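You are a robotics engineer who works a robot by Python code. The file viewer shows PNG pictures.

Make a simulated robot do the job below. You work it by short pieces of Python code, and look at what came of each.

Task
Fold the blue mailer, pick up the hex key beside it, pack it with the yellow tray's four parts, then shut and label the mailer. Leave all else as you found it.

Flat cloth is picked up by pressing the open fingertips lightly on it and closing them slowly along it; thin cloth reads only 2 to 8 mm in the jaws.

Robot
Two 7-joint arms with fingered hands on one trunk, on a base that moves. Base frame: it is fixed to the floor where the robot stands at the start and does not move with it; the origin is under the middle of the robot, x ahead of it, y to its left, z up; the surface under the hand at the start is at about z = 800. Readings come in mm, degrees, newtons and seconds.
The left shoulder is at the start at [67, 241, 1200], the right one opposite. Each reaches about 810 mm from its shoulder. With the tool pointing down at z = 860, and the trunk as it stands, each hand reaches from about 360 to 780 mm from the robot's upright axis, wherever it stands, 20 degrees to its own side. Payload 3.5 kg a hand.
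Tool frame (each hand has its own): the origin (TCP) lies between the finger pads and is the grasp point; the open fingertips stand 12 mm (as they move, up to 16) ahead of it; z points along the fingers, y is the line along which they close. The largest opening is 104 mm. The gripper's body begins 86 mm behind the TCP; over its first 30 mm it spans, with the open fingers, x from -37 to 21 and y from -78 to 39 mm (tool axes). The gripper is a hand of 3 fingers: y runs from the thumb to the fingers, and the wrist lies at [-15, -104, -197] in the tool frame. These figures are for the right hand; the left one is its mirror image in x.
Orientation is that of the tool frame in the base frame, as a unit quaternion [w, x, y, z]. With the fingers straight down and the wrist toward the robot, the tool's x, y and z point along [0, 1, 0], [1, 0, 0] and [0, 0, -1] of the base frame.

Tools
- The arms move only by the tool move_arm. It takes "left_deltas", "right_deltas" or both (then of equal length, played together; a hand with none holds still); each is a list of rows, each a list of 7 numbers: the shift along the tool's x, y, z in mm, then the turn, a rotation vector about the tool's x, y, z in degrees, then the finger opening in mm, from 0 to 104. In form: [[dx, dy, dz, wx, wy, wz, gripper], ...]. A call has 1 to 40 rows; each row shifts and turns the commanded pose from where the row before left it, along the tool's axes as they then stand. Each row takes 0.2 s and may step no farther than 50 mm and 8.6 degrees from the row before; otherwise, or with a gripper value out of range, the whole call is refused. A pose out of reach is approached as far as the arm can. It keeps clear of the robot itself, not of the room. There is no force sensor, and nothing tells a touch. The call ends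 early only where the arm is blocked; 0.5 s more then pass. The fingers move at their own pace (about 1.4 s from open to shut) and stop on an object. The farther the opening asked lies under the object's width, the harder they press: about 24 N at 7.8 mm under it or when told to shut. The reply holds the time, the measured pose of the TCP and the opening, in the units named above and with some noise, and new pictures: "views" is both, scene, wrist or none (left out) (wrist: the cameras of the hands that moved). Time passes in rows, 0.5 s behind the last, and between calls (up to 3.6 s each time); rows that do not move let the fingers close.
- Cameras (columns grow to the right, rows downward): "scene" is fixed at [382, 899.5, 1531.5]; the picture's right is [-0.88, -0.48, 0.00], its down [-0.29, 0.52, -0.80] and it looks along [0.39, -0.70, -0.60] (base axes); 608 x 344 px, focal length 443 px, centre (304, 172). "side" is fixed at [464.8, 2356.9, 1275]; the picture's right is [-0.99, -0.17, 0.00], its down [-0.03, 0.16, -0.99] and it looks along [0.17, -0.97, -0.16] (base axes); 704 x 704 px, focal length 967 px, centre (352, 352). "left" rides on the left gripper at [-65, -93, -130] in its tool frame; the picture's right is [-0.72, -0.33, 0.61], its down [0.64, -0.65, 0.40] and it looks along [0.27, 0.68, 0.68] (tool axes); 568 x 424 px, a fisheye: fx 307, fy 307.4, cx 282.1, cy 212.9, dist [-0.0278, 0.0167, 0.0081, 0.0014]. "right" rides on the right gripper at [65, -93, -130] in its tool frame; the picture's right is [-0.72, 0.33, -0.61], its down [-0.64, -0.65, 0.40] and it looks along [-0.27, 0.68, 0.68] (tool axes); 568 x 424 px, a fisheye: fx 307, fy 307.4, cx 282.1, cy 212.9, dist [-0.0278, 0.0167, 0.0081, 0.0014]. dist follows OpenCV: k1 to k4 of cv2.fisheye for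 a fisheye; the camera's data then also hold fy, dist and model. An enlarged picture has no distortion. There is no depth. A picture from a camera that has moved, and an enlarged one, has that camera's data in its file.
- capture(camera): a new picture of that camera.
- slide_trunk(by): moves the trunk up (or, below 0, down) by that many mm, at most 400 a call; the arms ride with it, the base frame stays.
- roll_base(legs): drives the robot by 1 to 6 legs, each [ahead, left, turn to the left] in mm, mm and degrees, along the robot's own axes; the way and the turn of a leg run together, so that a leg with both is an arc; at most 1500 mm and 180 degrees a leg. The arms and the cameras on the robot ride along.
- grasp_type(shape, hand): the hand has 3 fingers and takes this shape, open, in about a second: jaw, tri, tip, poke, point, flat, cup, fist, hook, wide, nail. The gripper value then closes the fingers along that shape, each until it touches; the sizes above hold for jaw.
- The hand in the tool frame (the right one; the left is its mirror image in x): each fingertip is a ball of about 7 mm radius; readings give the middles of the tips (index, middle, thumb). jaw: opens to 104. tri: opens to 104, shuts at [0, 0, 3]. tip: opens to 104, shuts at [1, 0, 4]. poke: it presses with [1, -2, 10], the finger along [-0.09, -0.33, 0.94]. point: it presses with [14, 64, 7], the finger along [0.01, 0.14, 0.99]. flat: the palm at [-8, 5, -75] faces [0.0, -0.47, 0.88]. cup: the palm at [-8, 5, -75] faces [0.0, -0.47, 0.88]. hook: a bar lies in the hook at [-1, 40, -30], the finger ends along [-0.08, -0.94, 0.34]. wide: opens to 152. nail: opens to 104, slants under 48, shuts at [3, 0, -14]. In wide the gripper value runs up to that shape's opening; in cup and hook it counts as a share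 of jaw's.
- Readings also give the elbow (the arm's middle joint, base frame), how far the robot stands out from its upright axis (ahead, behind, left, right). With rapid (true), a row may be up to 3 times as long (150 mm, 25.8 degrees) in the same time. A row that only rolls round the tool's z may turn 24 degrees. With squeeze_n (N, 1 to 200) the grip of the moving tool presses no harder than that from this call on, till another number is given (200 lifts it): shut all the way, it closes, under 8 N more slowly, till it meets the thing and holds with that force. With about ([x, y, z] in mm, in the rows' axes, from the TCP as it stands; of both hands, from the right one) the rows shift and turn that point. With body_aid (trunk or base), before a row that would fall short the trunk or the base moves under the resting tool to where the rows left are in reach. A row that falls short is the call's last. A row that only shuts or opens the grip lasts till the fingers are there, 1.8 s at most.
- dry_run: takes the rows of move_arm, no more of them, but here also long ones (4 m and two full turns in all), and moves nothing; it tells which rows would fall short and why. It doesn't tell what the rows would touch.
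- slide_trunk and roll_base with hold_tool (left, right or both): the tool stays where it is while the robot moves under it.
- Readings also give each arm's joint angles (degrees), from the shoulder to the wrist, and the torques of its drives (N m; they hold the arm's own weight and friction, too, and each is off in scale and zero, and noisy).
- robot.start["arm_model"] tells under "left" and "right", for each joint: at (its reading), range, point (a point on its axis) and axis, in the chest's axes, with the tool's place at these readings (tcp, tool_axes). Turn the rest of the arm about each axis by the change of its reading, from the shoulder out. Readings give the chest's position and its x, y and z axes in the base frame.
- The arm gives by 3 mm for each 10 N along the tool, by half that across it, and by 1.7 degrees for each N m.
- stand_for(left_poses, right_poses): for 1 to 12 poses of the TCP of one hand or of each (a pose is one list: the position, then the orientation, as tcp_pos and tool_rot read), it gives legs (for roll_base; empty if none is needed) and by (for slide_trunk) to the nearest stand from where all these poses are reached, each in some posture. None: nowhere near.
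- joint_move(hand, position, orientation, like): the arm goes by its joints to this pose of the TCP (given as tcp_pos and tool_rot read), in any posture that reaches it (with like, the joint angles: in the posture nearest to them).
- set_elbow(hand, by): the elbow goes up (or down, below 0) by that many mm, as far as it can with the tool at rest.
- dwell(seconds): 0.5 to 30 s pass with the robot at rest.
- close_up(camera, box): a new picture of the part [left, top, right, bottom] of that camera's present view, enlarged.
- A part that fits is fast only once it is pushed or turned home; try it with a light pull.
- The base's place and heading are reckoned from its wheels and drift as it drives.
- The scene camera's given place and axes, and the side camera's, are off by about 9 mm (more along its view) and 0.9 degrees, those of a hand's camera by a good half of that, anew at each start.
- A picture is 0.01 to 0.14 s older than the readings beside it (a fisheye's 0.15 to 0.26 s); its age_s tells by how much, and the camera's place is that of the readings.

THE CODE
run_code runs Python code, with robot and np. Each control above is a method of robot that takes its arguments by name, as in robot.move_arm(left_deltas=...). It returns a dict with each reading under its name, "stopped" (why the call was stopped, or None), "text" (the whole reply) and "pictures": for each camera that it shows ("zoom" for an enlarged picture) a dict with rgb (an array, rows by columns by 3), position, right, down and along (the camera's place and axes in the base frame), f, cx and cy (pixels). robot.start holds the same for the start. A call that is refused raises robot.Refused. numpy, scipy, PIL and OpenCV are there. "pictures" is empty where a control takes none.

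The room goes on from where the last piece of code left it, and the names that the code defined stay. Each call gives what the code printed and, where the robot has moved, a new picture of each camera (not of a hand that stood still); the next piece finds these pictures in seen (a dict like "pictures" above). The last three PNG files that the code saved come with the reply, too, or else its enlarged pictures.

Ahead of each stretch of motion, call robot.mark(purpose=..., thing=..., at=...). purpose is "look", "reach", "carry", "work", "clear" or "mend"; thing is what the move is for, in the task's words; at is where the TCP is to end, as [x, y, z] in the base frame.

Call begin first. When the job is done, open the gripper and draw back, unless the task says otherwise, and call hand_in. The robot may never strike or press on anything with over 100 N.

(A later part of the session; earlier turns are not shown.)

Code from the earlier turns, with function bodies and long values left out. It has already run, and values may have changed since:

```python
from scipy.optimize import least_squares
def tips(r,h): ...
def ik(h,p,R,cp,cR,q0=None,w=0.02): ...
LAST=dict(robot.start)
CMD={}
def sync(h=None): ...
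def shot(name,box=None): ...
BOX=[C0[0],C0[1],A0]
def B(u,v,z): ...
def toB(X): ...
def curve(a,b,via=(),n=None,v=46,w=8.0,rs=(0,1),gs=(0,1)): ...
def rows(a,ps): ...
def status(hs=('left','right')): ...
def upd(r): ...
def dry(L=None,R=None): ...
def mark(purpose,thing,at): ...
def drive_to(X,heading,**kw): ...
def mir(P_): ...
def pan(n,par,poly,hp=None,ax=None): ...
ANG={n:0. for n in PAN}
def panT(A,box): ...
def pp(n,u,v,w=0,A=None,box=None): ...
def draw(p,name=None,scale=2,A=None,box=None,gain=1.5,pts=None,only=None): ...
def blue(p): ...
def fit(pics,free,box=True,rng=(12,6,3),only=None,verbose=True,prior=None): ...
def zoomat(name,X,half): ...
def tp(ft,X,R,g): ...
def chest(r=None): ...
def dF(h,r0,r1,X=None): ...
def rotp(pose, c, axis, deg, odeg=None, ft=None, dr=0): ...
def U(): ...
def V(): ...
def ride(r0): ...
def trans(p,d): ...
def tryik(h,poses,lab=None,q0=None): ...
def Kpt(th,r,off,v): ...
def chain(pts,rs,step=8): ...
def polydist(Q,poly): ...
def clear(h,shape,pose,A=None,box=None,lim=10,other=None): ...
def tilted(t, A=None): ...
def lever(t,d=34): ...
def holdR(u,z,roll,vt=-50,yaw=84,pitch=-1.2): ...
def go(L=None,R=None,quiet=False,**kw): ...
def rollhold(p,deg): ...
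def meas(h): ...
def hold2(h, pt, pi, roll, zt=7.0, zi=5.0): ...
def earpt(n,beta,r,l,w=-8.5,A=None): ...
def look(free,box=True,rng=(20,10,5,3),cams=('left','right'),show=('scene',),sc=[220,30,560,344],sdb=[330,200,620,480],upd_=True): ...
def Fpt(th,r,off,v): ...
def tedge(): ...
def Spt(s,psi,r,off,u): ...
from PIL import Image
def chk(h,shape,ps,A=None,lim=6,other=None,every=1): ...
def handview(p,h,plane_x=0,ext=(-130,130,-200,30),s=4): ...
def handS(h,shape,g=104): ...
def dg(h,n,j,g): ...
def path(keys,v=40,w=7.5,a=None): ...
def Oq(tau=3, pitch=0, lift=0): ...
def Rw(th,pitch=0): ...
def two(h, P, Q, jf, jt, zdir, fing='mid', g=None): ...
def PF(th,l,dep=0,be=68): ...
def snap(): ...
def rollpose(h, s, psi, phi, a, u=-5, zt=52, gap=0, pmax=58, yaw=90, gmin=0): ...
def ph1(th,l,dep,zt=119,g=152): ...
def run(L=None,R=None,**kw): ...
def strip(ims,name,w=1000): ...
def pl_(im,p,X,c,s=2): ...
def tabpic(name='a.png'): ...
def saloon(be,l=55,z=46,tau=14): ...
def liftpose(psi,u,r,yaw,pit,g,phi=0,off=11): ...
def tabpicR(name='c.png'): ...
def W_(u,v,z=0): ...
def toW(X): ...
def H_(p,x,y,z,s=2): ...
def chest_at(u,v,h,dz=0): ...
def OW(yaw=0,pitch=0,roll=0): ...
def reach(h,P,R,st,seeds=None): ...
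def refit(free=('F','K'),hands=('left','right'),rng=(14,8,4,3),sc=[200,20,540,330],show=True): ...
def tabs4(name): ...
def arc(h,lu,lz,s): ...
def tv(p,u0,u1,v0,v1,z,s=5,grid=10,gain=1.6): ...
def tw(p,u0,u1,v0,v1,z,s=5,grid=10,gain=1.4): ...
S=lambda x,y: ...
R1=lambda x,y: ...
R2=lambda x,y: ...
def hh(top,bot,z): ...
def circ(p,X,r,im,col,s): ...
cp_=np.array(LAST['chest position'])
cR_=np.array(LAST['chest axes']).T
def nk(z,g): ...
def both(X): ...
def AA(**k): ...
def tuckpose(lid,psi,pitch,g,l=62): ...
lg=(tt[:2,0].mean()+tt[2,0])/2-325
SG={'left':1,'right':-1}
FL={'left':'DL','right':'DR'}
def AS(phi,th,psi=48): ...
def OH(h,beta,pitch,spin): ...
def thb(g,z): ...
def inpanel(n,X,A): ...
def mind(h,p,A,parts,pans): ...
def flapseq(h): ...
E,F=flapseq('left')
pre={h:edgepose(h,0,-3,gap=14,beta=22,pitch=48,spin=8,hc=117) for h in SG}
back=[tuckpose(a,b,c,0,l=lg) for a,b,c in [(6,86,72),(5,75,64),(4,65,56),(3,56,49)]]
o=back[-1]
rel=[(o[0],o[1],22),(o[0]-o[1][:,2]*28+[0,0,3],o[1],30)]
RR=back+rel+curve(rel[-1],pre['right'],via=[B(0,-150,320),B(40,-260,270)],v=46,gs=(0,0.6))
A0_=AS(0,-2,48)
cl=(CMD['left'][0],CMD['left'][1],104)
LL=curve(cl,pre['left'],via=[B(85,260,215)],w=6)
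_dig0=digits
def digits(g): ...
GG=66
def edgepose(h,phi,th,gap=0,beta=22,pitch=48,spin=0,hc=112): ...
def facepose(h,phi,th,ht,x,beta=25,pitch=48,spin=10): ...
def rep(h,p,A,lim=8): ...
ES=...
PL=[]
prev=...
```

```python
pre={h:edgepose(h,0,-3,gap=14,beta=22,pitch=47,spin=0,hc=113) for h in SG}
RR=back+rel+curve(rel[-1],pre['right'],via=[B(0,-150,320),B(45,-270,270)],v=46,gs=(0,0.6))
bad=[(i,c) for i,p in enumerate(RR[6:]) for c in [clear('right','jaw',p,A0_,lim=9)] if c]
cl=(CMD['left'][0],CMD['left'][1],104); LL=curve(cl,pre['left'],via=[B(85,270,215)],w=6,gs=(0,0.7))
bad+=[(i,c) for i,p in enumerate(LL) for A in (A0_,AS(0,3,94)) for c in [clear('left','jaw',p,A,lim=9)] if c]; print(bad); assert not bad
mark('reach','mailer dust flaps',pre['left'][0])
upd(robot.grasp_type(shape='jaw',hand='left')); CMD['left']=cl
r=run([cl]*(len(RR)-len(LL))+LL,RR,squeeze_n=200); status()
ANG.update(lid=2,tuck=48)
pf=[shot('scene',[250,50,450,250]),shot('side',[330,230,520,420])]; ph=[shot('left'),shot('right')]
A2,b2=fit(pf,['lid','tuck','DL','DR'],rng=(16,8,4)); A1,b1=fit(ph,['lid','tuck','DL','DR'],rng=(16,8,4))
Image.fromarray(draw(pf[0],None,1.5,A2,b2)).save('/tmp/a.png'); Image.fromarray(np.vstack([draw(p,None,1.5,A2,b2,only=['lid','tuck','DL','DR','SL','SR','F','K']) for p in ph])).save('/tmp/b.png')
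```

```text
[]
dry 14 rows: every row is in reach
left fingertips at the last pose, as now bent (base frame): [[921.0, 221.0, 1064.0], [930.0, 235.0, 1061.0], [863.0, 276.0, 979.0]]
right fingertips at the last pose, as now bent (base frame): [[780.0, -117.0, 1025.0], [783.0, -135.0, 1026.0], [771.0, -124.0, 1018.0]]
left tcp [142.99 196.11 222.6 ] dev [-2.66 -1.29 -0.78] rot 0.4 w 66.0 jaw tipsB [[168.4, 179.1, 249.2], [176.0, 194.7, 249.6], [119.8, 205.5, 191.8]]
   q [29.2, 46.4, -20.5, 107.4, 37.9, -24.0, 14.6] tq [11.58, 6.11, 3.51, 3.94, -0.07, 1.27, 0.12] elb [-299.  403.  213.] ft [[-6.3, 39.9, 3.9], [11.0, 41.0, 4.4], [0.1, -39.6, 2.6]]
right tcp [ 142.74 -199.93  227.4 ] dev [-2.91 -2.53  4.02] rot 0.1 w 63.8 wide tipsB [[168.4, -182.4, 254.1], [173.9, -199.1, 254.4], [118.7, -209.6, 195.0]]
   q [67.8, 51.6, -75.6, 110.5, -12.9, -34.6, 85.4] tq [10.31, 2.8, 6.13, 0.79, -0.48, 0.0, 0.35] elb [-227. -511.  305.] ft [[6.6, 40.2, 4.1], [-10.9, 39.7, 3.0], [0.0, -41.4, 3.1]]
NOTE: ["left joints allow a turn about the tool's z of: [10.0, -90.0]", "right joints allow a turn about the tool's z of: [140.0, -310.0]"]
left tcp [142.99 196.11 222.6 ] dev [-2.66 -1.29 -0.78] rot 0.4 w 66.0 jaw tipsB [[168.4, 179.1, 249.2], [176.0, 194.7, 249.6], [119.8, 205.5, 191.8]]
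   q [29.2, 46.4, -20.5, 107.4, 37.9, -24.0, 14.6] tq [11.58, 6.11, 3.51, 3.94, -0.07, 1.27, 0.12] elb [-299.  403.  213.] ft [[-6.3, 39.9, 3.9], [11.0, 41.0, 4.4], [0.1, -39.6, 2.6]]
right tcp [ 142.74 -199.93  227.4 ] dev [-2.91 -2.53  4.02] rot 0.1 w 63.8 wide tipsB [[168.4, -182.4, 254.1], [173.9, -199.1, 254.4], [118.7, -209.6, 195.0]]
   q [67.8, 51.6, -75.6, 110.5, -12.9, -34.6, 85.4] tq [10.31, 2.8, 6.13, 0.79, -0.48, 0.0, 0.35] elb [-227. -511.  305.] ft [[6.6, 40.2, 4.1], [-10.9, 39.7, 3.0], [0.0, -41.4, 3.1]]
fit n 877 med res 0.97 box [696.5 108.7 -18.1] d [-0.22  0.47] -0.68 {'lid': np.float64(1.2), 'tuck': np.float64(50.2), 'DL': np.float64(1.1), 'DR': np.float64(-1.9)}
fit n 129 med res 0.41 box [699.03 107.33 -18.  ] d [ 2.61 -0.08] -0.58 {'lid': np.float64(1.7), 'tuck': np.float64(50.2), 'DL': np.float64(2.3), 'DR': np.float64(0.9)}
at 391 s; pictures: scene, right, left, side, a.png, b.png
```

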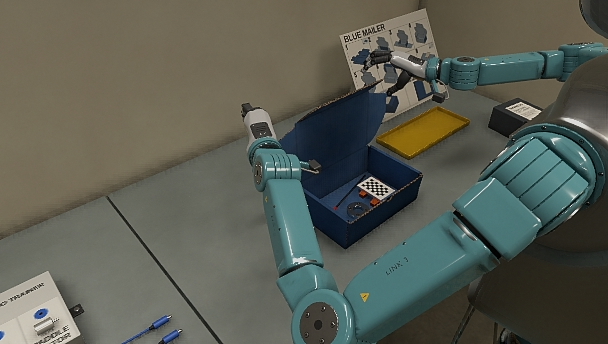

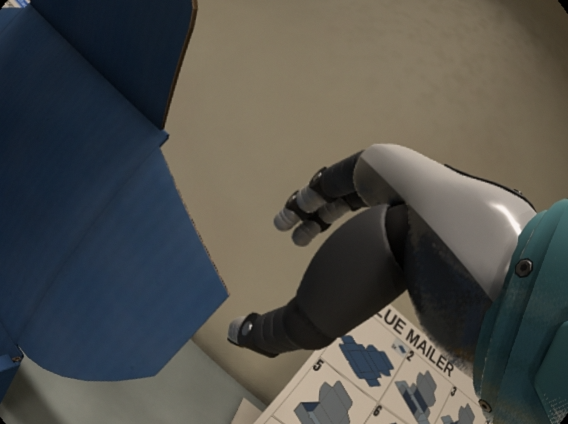

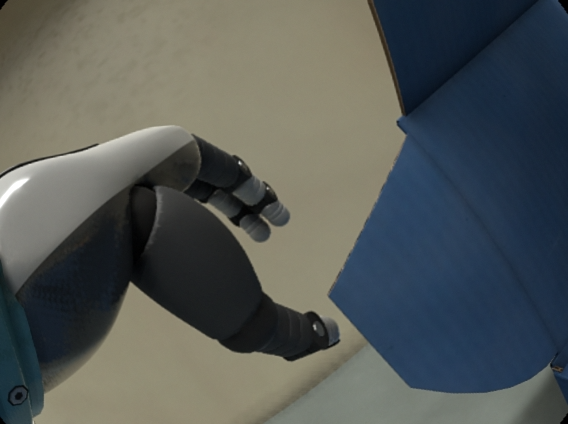

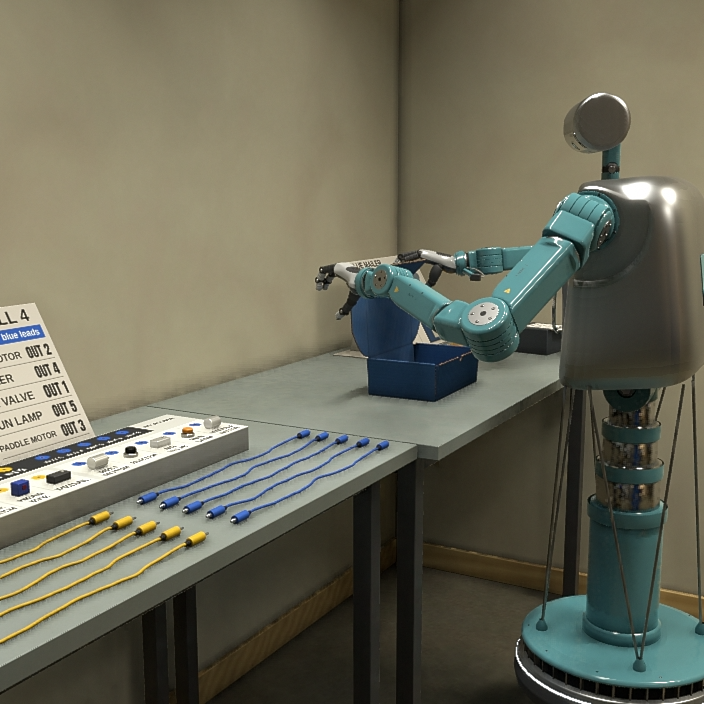

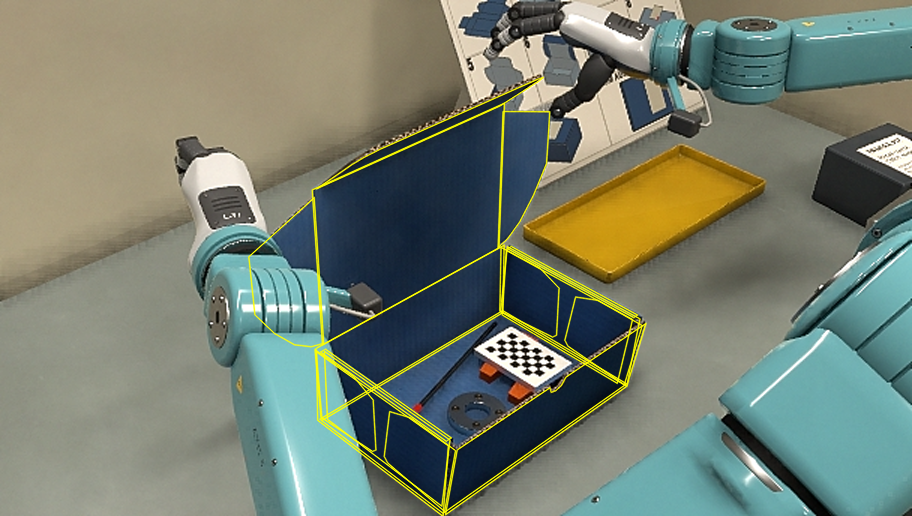

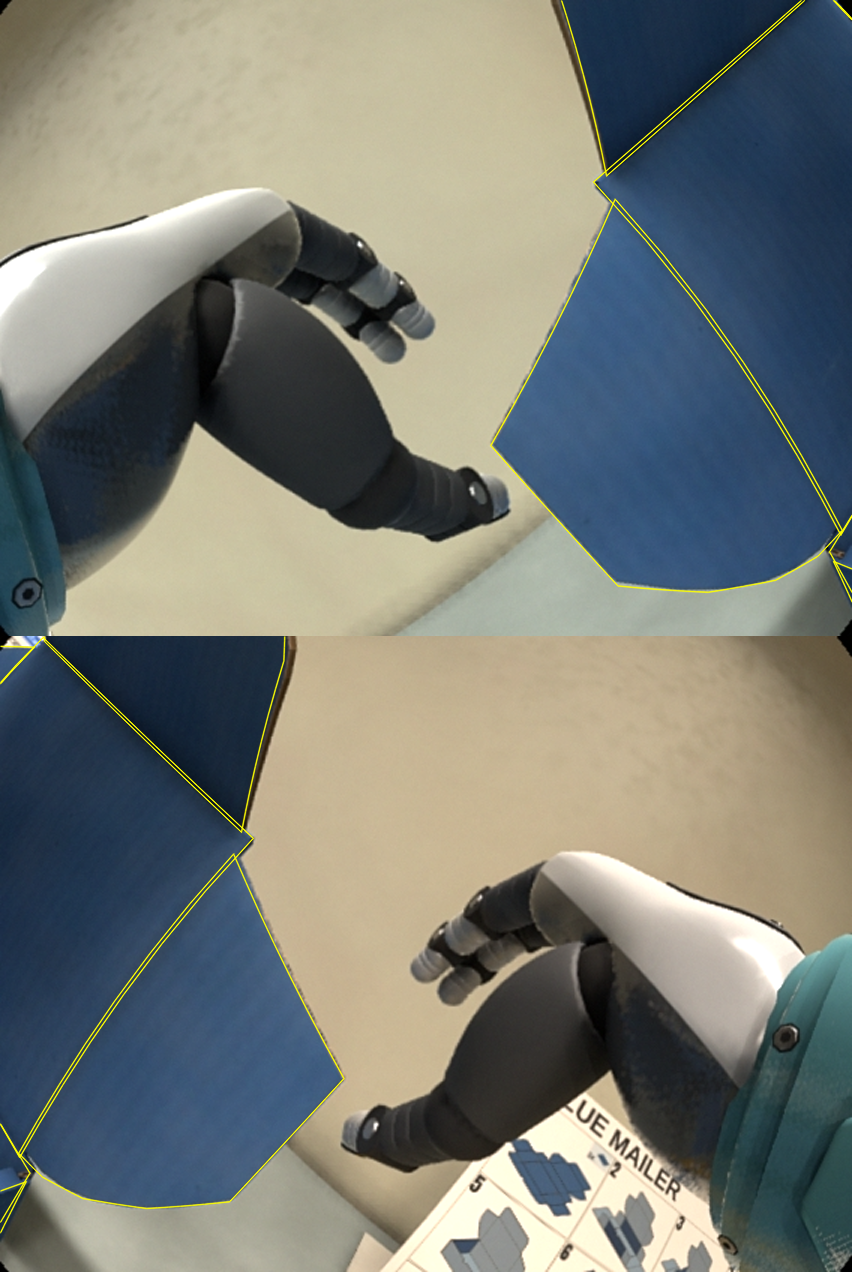

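```python
BOX[:]=[697.3,108.2,-18.05]; ANG.update(lid=1.4,tuck=50,DL=1.5,DR=0); sync()
def AS(phi,th,psi=50): return AA(lid=th+5,DL=phi,DR=phi,tuck=psi)
ES=[(0,-3.6,1.5,22,47,0),(10,-3,-0.5,22,47,0),(20,-1,-0.5,22,46,0),(30,1,-0.5,22,45,-1),(40,3,0,24,43,-3),(50,5,0,27,41,-6),(61,7,0,33,38.5,-10)]
EP={h:[edgepose(h,phi,th,gp,b,pi,sp,113) for phi,th,gp,b,pi,sp in ES] for h in SG}
mark('work','mailer dust flaps',facepose('left',93,15,105,54,47,33,-28)[0])
r=run(EP['left'][:5],EP['right'][:5]); status()
def lookfit(free=('lid','tuck','DL','DR'),rng=(16,8,4),hands=True,only=['lid','tuck','DL','DR','SL','SR','F','K']):
    pf=[shot('scene',[250,50,450,250]),shot('side',[330,230,520,420])]; ph=[shot('left'),shot('right')]
    A2,b2=fit(pf+(ph if hands else []),list(free),rng=rng)
    Image.fromarray(draw(pf[0],None,1.5,A2,b2,only=only)).save('/tmp/a.png'); Image.fromarray(np.vstack([draw(p,None,1.5,A2,b2,only=only) for p in ph])).save('/tmp/b.png'); Image.fromarray(draw(pf[1],None,1.3,A2,b2,only=only)).save('/tmp/c.png')
    return A2,b2
ANG.update(AS(40,3)); A2,b2=lookfit()
```

```text
dry 5 rows: every row is in reach
left fingertips at the last pose, as now bent (base frame): [[851.0, 216.0, 1043.0], [862.0, 229.0, 1043.0], [808.0, 257.0, 989.0]]
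right fingertips at the last pose, as now bent (base frame): [[759.0, -70.0, 1040.0], [760.0, -87.0, 1040.0], [699.0, -78.0, 986.0]]
left tcp [ 83.52 170.05 218.8 ] dev [-0.15  2.39  0.44] rot 0.4 w 63.8 jaw tipsB [[110.9, 153.0, 243.4], [118.4, 168.6, 243.3], [57.6, 178.4, 188.6]]
   q [20.0, 44.6, -14.0, 121.9, 31.3, -35.8, 20.8] tq [10.14, 4.8, 2.27, 5.16, 0.34, 1.21, 0.39] elb [-332.  392.  196.] ft [[-6.3, 39.9, 3.9], [11.0, 41.0, 4.4], [-1.1, -40.5, 3.5]]
right tcp [  85.73 -169.16  215.9 ] dev [ 2.06 -1.51 -2.46] rot 0.5 w 67.2 wide tipsB [[113.5, -151.6, 240.3], [119.0, -168.2, 240.3], [57.7, -177.5, 185.2]]
   q [66.5, 52.1, -77.6, 123.5, -8.5, -47.8, 82.5] tq [10.1, 2.04, 5.2, 1.68, -0.49, 0.58, 0.51] elb [-222. -517.  300.] ft [[6.6, 40.2, 4.1], [-10.9, 39.7, 3.0], [1.9, -42.3, 2.9]]
NOTE: ["left joints allow a turn about the tool's z of: [20.0, -90.0]", "right joints allow a turn about the tool's z of: [110.0, -320.0]"]
left tcp [ 83.52 170.05 218.8 ] dev [-0.15  2.39  0.44] rot 0.4 w 63.8 jaw tipsB [[110.9, 153.0, 243.4], [118.4, 168.6, 243.3], [57.6, 178.4, 188.6]]
   q [20.0, 44.6, -14.0, 121.9, 31.3, -35.8, 20.8] tq [10.14, 4.8, 2.27, 5.16, 0.34, 1.21, 0.39] elb [-332.  392.  196.] ft [[-6.3, 39.9, 3.9], [11.0, 41.0, 4.4], [-1.1, -40.5, 3.5]]
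right tcp [  85.73 -169.16  215.9 ] dev [ 2.06 -1.51 -2.46] rot 0.5 w 67.2 wide tipsB [[113.5, -151.6, 240.3], [119.0, -168.2, 240.3], [57.7, -177.5, 185.2]]
   q [66.5, 52.1, -77.6, 123.5, -8.5, -47.8, 82.5] tq [10.1, 2.04, 5.2, 1.68, -0.49, 0.58, 0.51] elb [-222. -517.  300.] ft [[6.6, 40.2, 4.1], [-10.9, 39.7, 3.0], [1.9, -42.3, 2.9]]
fit n 1017 med res 1.28 box [685.16 110.49 -17.52] d [-12.25  -1.59] 0.53 {'lid': np.float64(2.8), 'tuck': np.float64(50.4), 'DL': np.float64(37.8), 'DR': np.float64(40.2)}
at 393 s; pictures: scene, right, left, side, a.png, b.png, c.png
```

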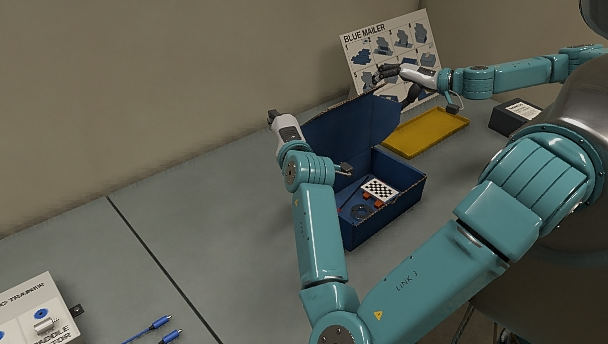

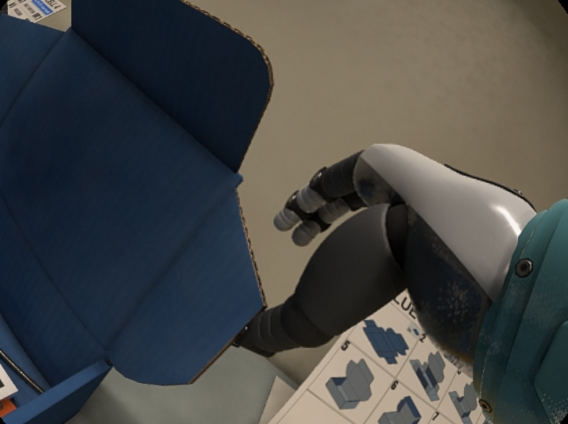

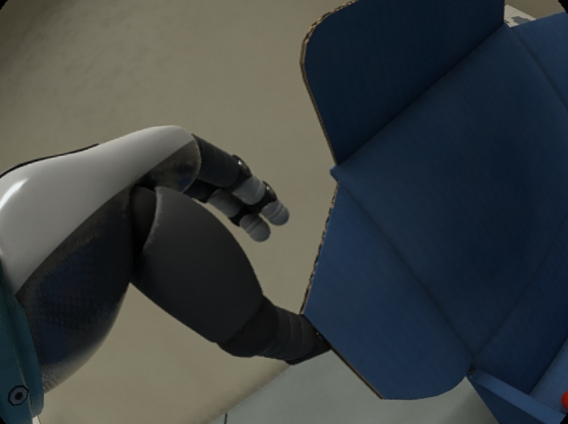

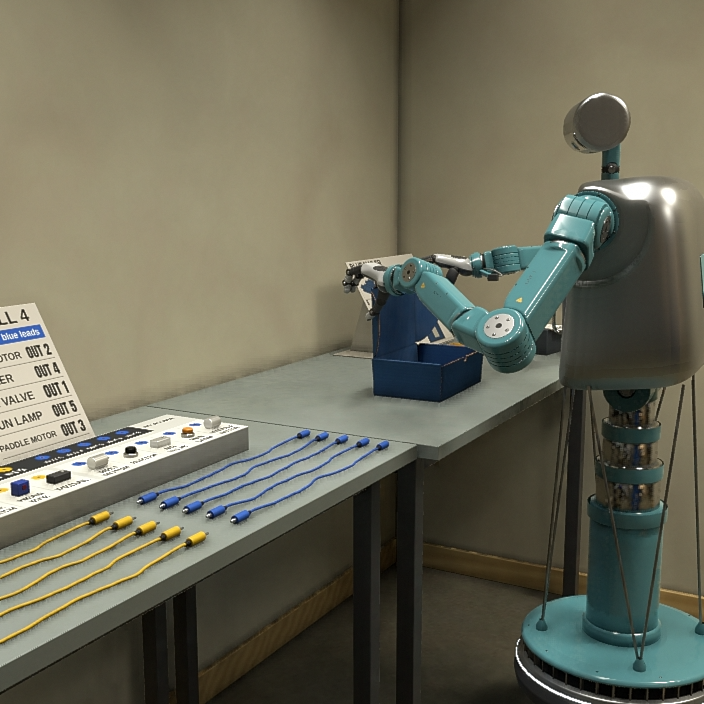

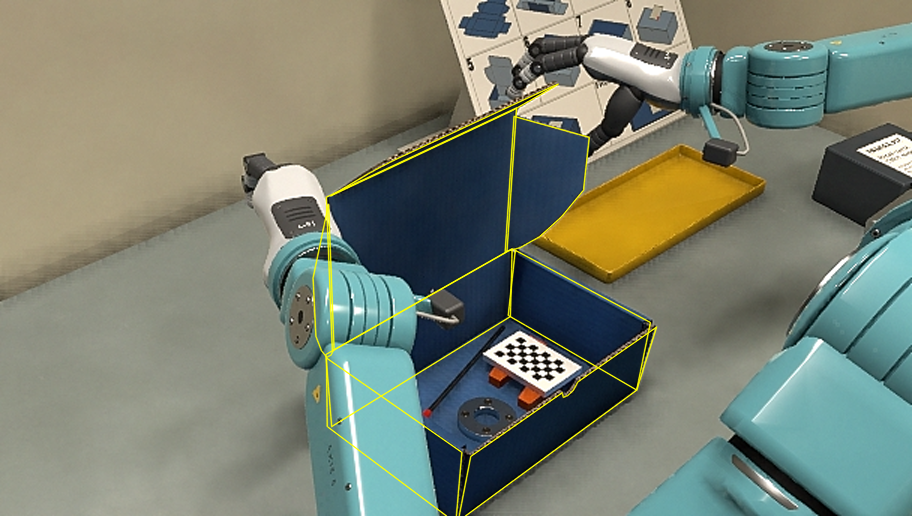

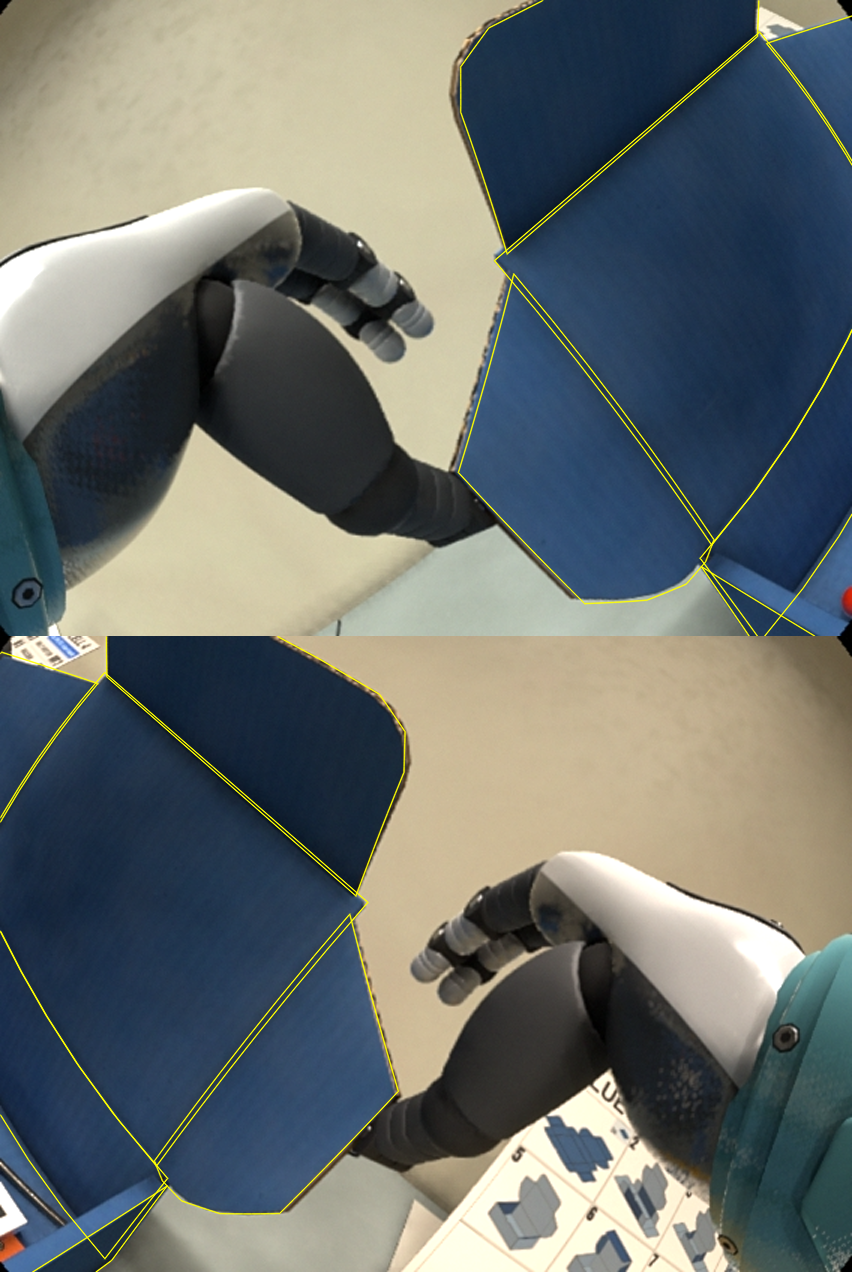

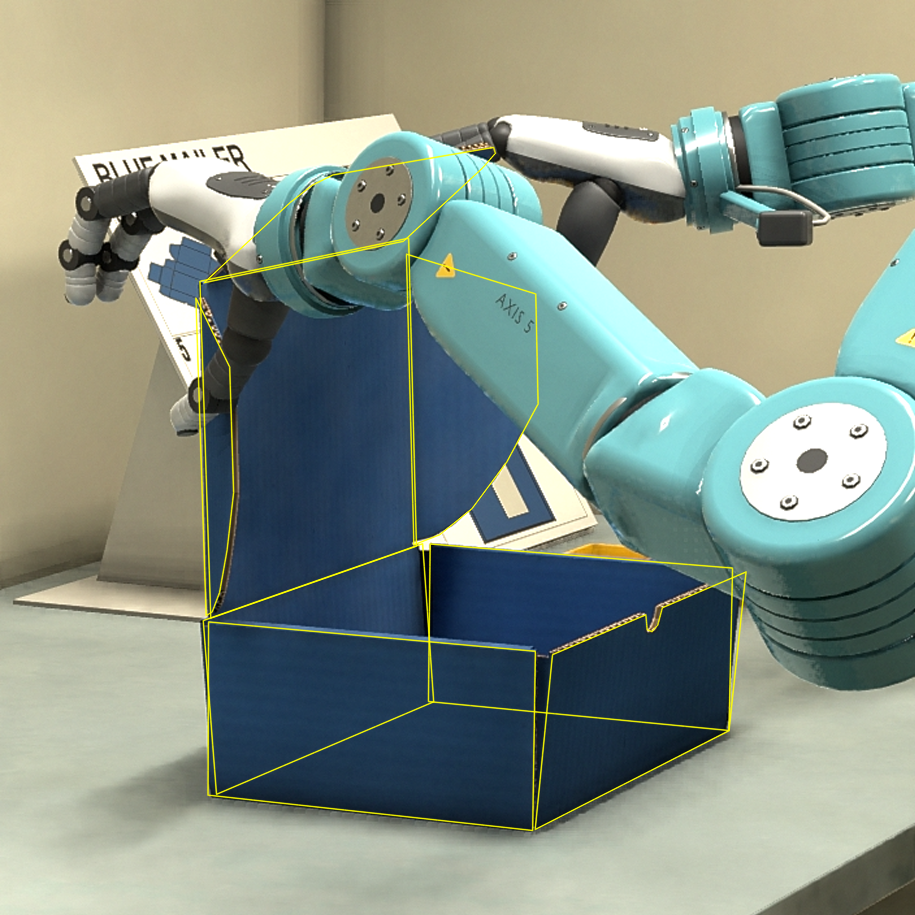

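```python
BOX[:]=list(b2); BOX[0]+=0.6
prev=np.array([33,36,-10,104,55.]); PL=[]
for phi,th in [(72,-1),(83,0),(94,2),(94,10),(94,19),(94,28),(94,37),(94,45),(94,52)]:
    A=AS(phi,th); A1_=AS(phi,th-5)
    def f(x):
        p=facepose('left',phi,th,x[3],x[4],beta=x[0],pitch=x[1],spin=x[2])
        fi=inpanel('lid',p[0]+p[1]@dg('left','idx',3,p[2]),A)-[165,0,0]
        return np.r_[max(0,fi[2]+15)*1.0,min(0,fi[2]+17)*0.3*(th>15),(fi[1]-(102 if phi>80 else 110))*0.35,max(0,12-min(mind('left',p,a,['palm'],['tuck','lid']) for a in (A1_,A)))*1.0,max(0,8-mind('left',p,A,['idx','mid'],['tuck']))*0.8,(x-prev)*[0.12,0.2,0.1,0.2,0.3],(x[1]-40)*0.04,(x[4]-55)*0.5,(x[3]-(106 if th<40 else 110))*0.5]
    s=least_squares(f,prev+0.01,diff_step=1e-3); prev=s.x; PL.append((phi,th,s.x.copy())); print(phi,th,s.x.round(1),round(s.cost,1)); x=s.x
    rep('left',facepose('left',phi,th,x[3],x[4],beta=x[0],pitch=x[1],spin=x[2]),A)
for phi,th,gp,b,pi,sp in [(50,-2,0,28,39,-6),(61,-2,0,34,34,-10)]: rep('left',edgepose('left',phi,th,gp,b,pi,sp,113),AS(phi,th))
print(toB(CMD['left'][0]))
```

```text
72 -1 [ 36.7  27.3 -16.3 105.9  53.5] 5.3
l [ 76. 134. 211.] idx [142. 116. -17.] mid [140. 131. -25.] thb [106.  54.  -9.] {'idx:lid': 5.0, 'idx:tuck': 6.4, 'thb:DL': -0.2}
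83 0 [ 44.2  29.1 -24.6 107.9  51.2] 7.5
l [ 73. 125. 213.] idx [144. 108. -17.] mid [140. 123. -24.] thb [108.  51.  -9.] {'idx:lid': 5.3, 'idx:tuck': 5.8, 'thb:DL': -0.2}
94 2 [ 48.3  33.2 -31.8 108.7  51.5] 5.0
l [ 67. 118. 212.] idx [144. 105. -17.] mid [139. 119. -23.] thb [109.  51.  -9.] {'idx:lid': 5.5, 'idx:tuck': 5.9, 'thb:DL': -0.2}
94 10 [ 52.   33.2 -34.  106.4  53.7] 0.8
l [ 51. 117. 200.] idx [131. 103. -19.] mid [125. 117. -24.] thb [107.  54.  -9.] {'idx:lid': 7.1, 'idx:tuck': 7.8, 'thb:DL': -0.1}
94 19 [ 52.   34.6 -32.4 106.1  55.2] 0.4
l [ 35. 117. 188.] idx [122. 101. -19.] mid [114. 116. -25.] thb [106.  55.  -9.] {'idx:lid': 7.8, 'thb:DL': -0.1}
94 28 [ 51.8  35.4 -31.8 106.   55.9] 0.6
l [ 22. 117. 174.] idx [111. 101. -20.] mid [103. 116. -24.] thb [106.  56.  -9.] {'thb:DL': -0.1}
94 37 [ 53.4  38.1 -32.4 106.2  56. ] 0.8
l [ 12. 117. 158.] idx [102. 102. -20.] mid [ 93. 116. -23.] thb [106.  56.  -9.] {'thb:DL': -0.1}
94 45 [ 54.9  37.7 -34.1 109.5  55.7] 0.5
l [  4. 117. 145.] idx [ 94. 102. -19.] mid [ 84. 116. -20.] thb [110.  56.  -9.] {'thb:DL': -0.1}
94 52 [ 54.9  37.8 -34.1 109.9  55.2] 0.0
l [  1. 117. 131.] idx [ 85. 102. -17.] mid [ 75. 116. -17.] thb [110.  55.  -9.] {'thb:DL': -0.1}
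l [ 86. 157. 219.] idx [158. 140. -20.] mid [157. 155. -27.] thb [106.  58. -15.] {'thb:DL': -0.6}
l [ 79. 143. 215.] idx [150. 124. -14.] mid [149. 139. -22.] thb [104.  56. -10.] {'idx:lid': 4.3, 'idx:DL': 6.7, 'thb:DL': -0.6}
[ 96.91 168.17 218.36]
at 393 s; pictures: none, as the robot has not moved
```

```python
def FP(h,i): phi,th,x=PL[i]; return facepose(h,phi,th,x[3],x[4],beta=x[0],pitch=x[1],spin=x[2])
PL[0][2][1]=31.5; PL[1][2][1]=31.5
SQ={h:[edgepose(h,phi,th,gp,b,pi,sp,113) for phi,th,gp,b,pi,sp in [(50,-2,0,28,39,-7),(61,-2,0,33,35,-11)]]+[FP(h,i) for i in range(3)] for h in SG}
SQ={h:path(SQ[h],v=30,w=8.4,a=CMD[h]) for h in SG}; print(len(SQ['left']),len(SQ['right']))
mark('work','mailer dust flaps',SQ['left'][-1][0])
r=run(SQ['left'],SQ['right']); status()
ANG.update(AS(92,1)); A2,b2=lookfit()
for h in SG: print(h,[(inpanel(FL[h],X,A2)-[165,SG[h]*119,0]).round().tolist() for X in tips(LAST,h)[2:]])
```

```text
5 5
dry 5 rows: every row is in reach
left fingertips at the last pose, as now bent (base frame): [[814.0, 178.0, 1030.0], [824.0, 191.0, 1025.0], [755.0, 217.0, 991.0]]
right fingertips at the last pose, as now bent (base frame): [[753.0, -19.0, 1027.0], [754.0, -35.0, 1022.0], [682.0, -16.0, 989.0]]
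left tcp [ 67.63 117.1  212.1 ] dev [ 0.51 -1.32 -0.27] rot 0.4 w 65.2 jaw tipsB [[101.4, 102.5, 229.3], [108.5, 117.6, 224.5], [32.5, 124.6, 190.1]]
   q [27.5, 40.4, -17.7, 125.4, 38.4, -56.2, 32.1] tq [11.38, 4.36, 2.86, 4.56, 0.09, 1.98, 0.34] elb [-285.  377.  192.] ft [[-6.3, 39.9, 3.9], [11.0, 41.0, 4.4], [0.8, -42.0, 2.5]]
right tcp [  68.91 -117.18  208.8 ] dev [ 1.8   1.25 -3.57] rot 0.3 w 57.8 wide tipsB [[99.1, -103.9, 223.4], [105.2, -118.7, 219.3], [40.9, -123.4, 189.1]]
   q [71.9, 46.4, -77.1, 123.6, 16.1, -52.6, 82.5] tq [9.68, 1.26, 5.64, 1.52, -0.41, 0.96, 0.34] elb [-190. -494.  311.] ft [[5.7, 35.4, 4.1], [-10.8, 36.0, 3.7], [-1.6, -34.6, 3.9]]
NOTE: ["left joints allow a turn about the tool's z of: [210.0, -70.0]", "right joints allow a turn about the tool's z of: [110.0, -330.0]"]
left tcp [ 67.63 117.1  212.1 ] dev [ 0.51 -1.32 -0.27] rot 0.4 w 65.2 jaw tipsB [[101.4, 102.5, 229.3], [108.5, 117.6, 224.5], [32.5, 124.6, 190.1]]
   q [27.5, 40.4, -17.7, 125.4, 38.4, -56.2, 32.1] tq [11.38, 4.36, 2.86, 4.56, 0.09, 1.98, 0.34] elb [-285.  377.  192.] ft [[-6.3, 39.9, 3.9], [11.0, 41.0, 4.4], [0.8, -42.0, 2.5]]
right tcp [  68.91 -117.18  208.8 ] dev [ 1.8   1.25 -3.57] rot 0.3 w 57.8 wide tipsB [[99.1, -103.9, 223.4], [105.2, -118.7, 219.3], [40.9, -123.4, 189.1]]
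   q [71.9, 46.4, -77.1, 123.6, 16.1, -52.6, 82.5] tq [9.68, 1.26, 5.64, 1.52, -0.41, 0.96, 0.34] elb [-190. -494.  311.] ft [[5.7, 35.4, 4.1], [-10.8, 36.0, 3.7], [-1.6, -34.6, 3.9]]
fit n 1054 med res 1.11 box [675.74 113.86 -17.32] d [-10.57   0.21] 0.2 {'lid': np.float64(1.2), 'tuck': np.float64(49.3), 'DL': np.float64(93.5), 'DR': np.float64(91.5)}
left [[101.0, 63.0, -9.0]]
right [[101.0, -55.0, -6.0]]
at 395 s; pictures: scene, right, left, side, a.png, b.png, c.png
```

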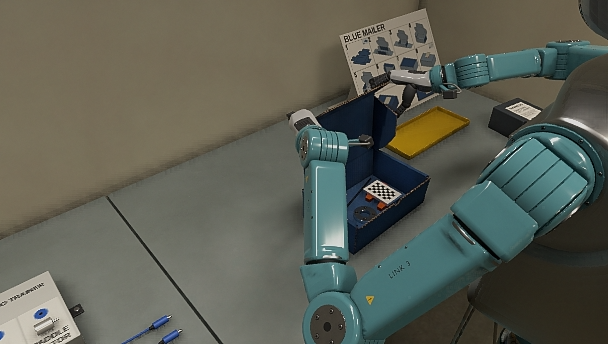

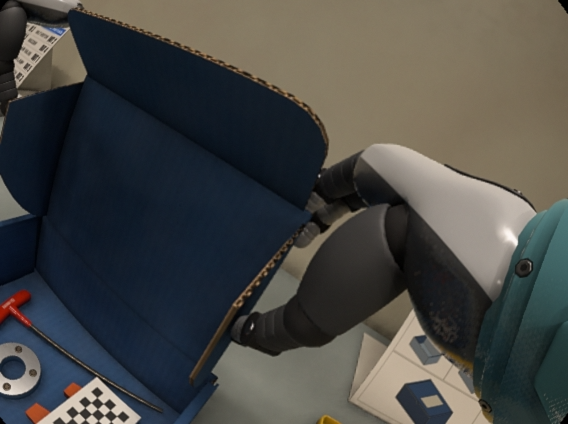

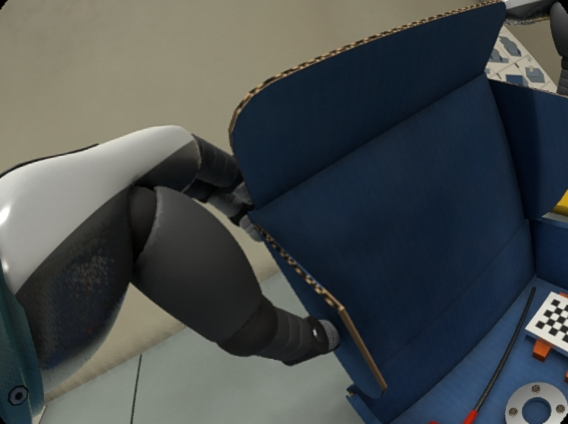

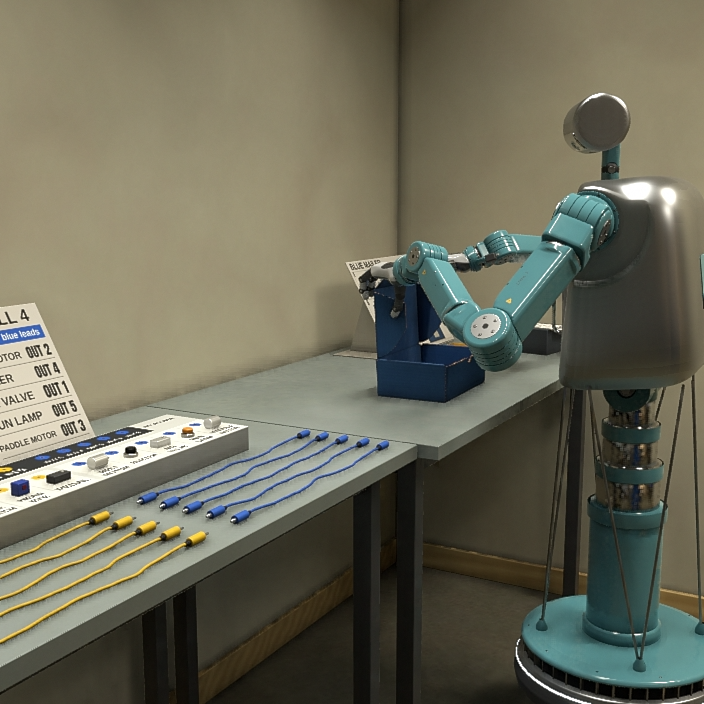

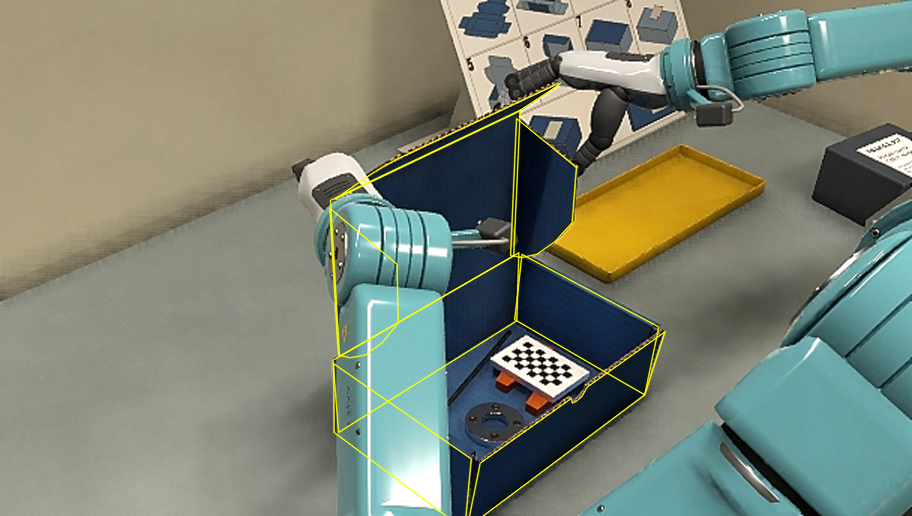

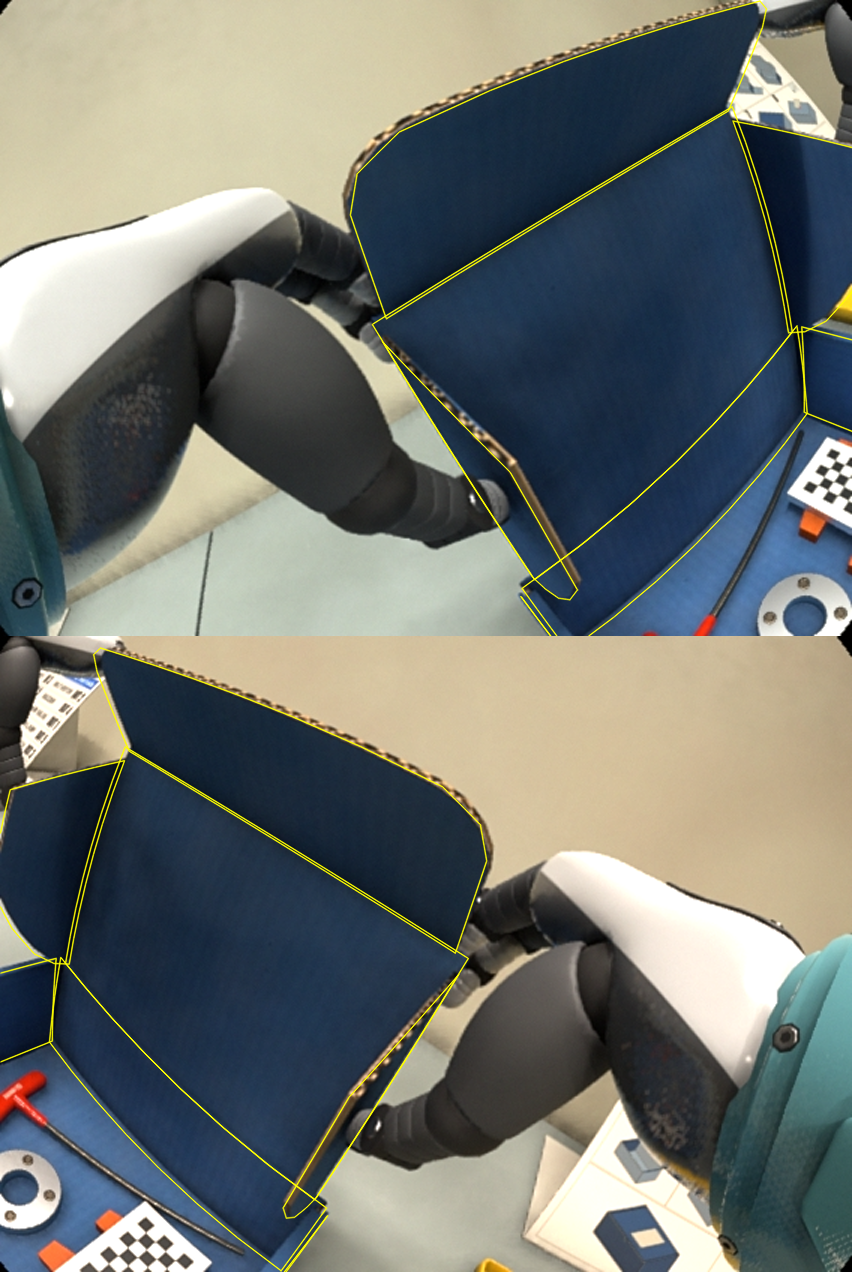

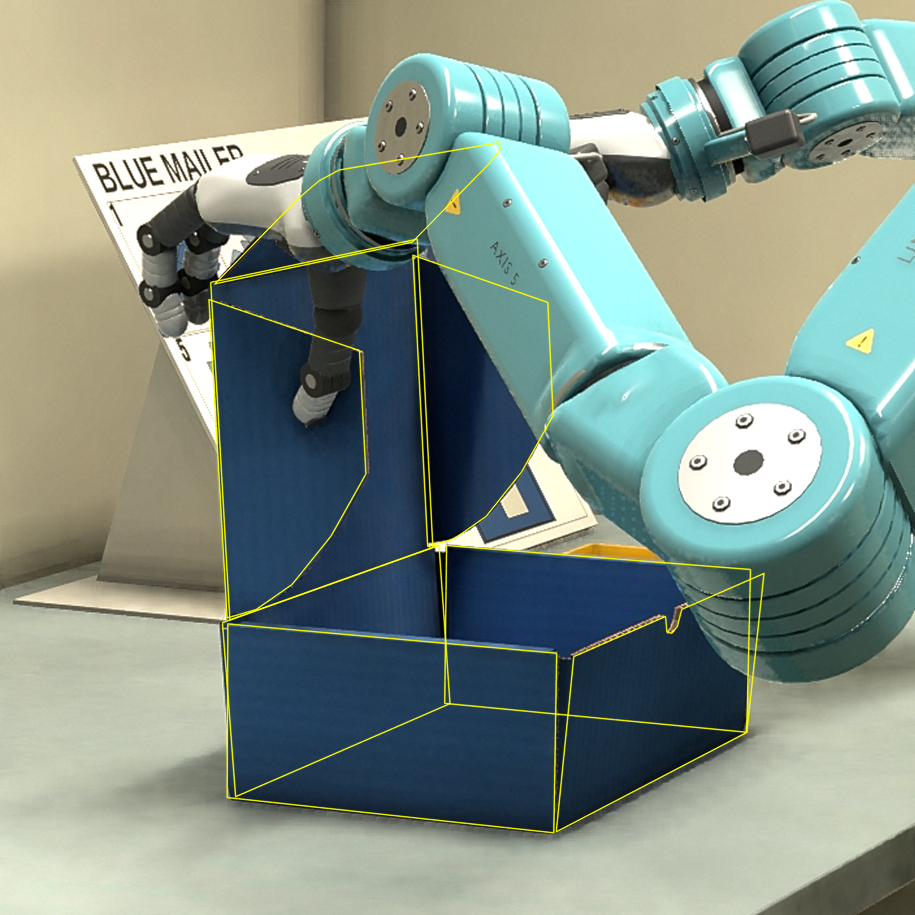

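```python
r=robot.dry_run(left_deltas=[[0,0,0,0,0,0,66]],right_deltas=[[0,0,0,0,0,0,66]]); print(r['text']); print([k for k in r])
BOX[:]=list(b2); ANG.update(A2); A2,b2=lookfit(rng=(10,6,3))
```

```text
every row is in reach
left fingertips at the last pose, as now bent (base frame): [[814.0, 178.0, 1030.0], [824.0, 191.0, 1025.0], [755.0, 219.0, 990.0]]
right fingertips at the last pose, as now bent (base frame): [[749.0, -19.0, 1025.0], [751.0, -35.0, 1020.0], [686.0, -20.0, 990.0]]
['stopped', 'text', 'every row is in reach', 'left fingertips at the last pose, as now bent (base frame)', 'right fingertips at the last pose, as now bent (base frame)', 'pictures']
fit n 1015 med res 1.04 box [675.7  113.8  -17.33] d [-0.02 -0.07] -0.01 {'lid': np.float64(1.2), 'tuck': np.float64(49.2), 'DL': np.float64(93.5), 'DR': np.float64(91.7)}
at 395 s; pictures: scene, side, a.png, b.png, c.png
```

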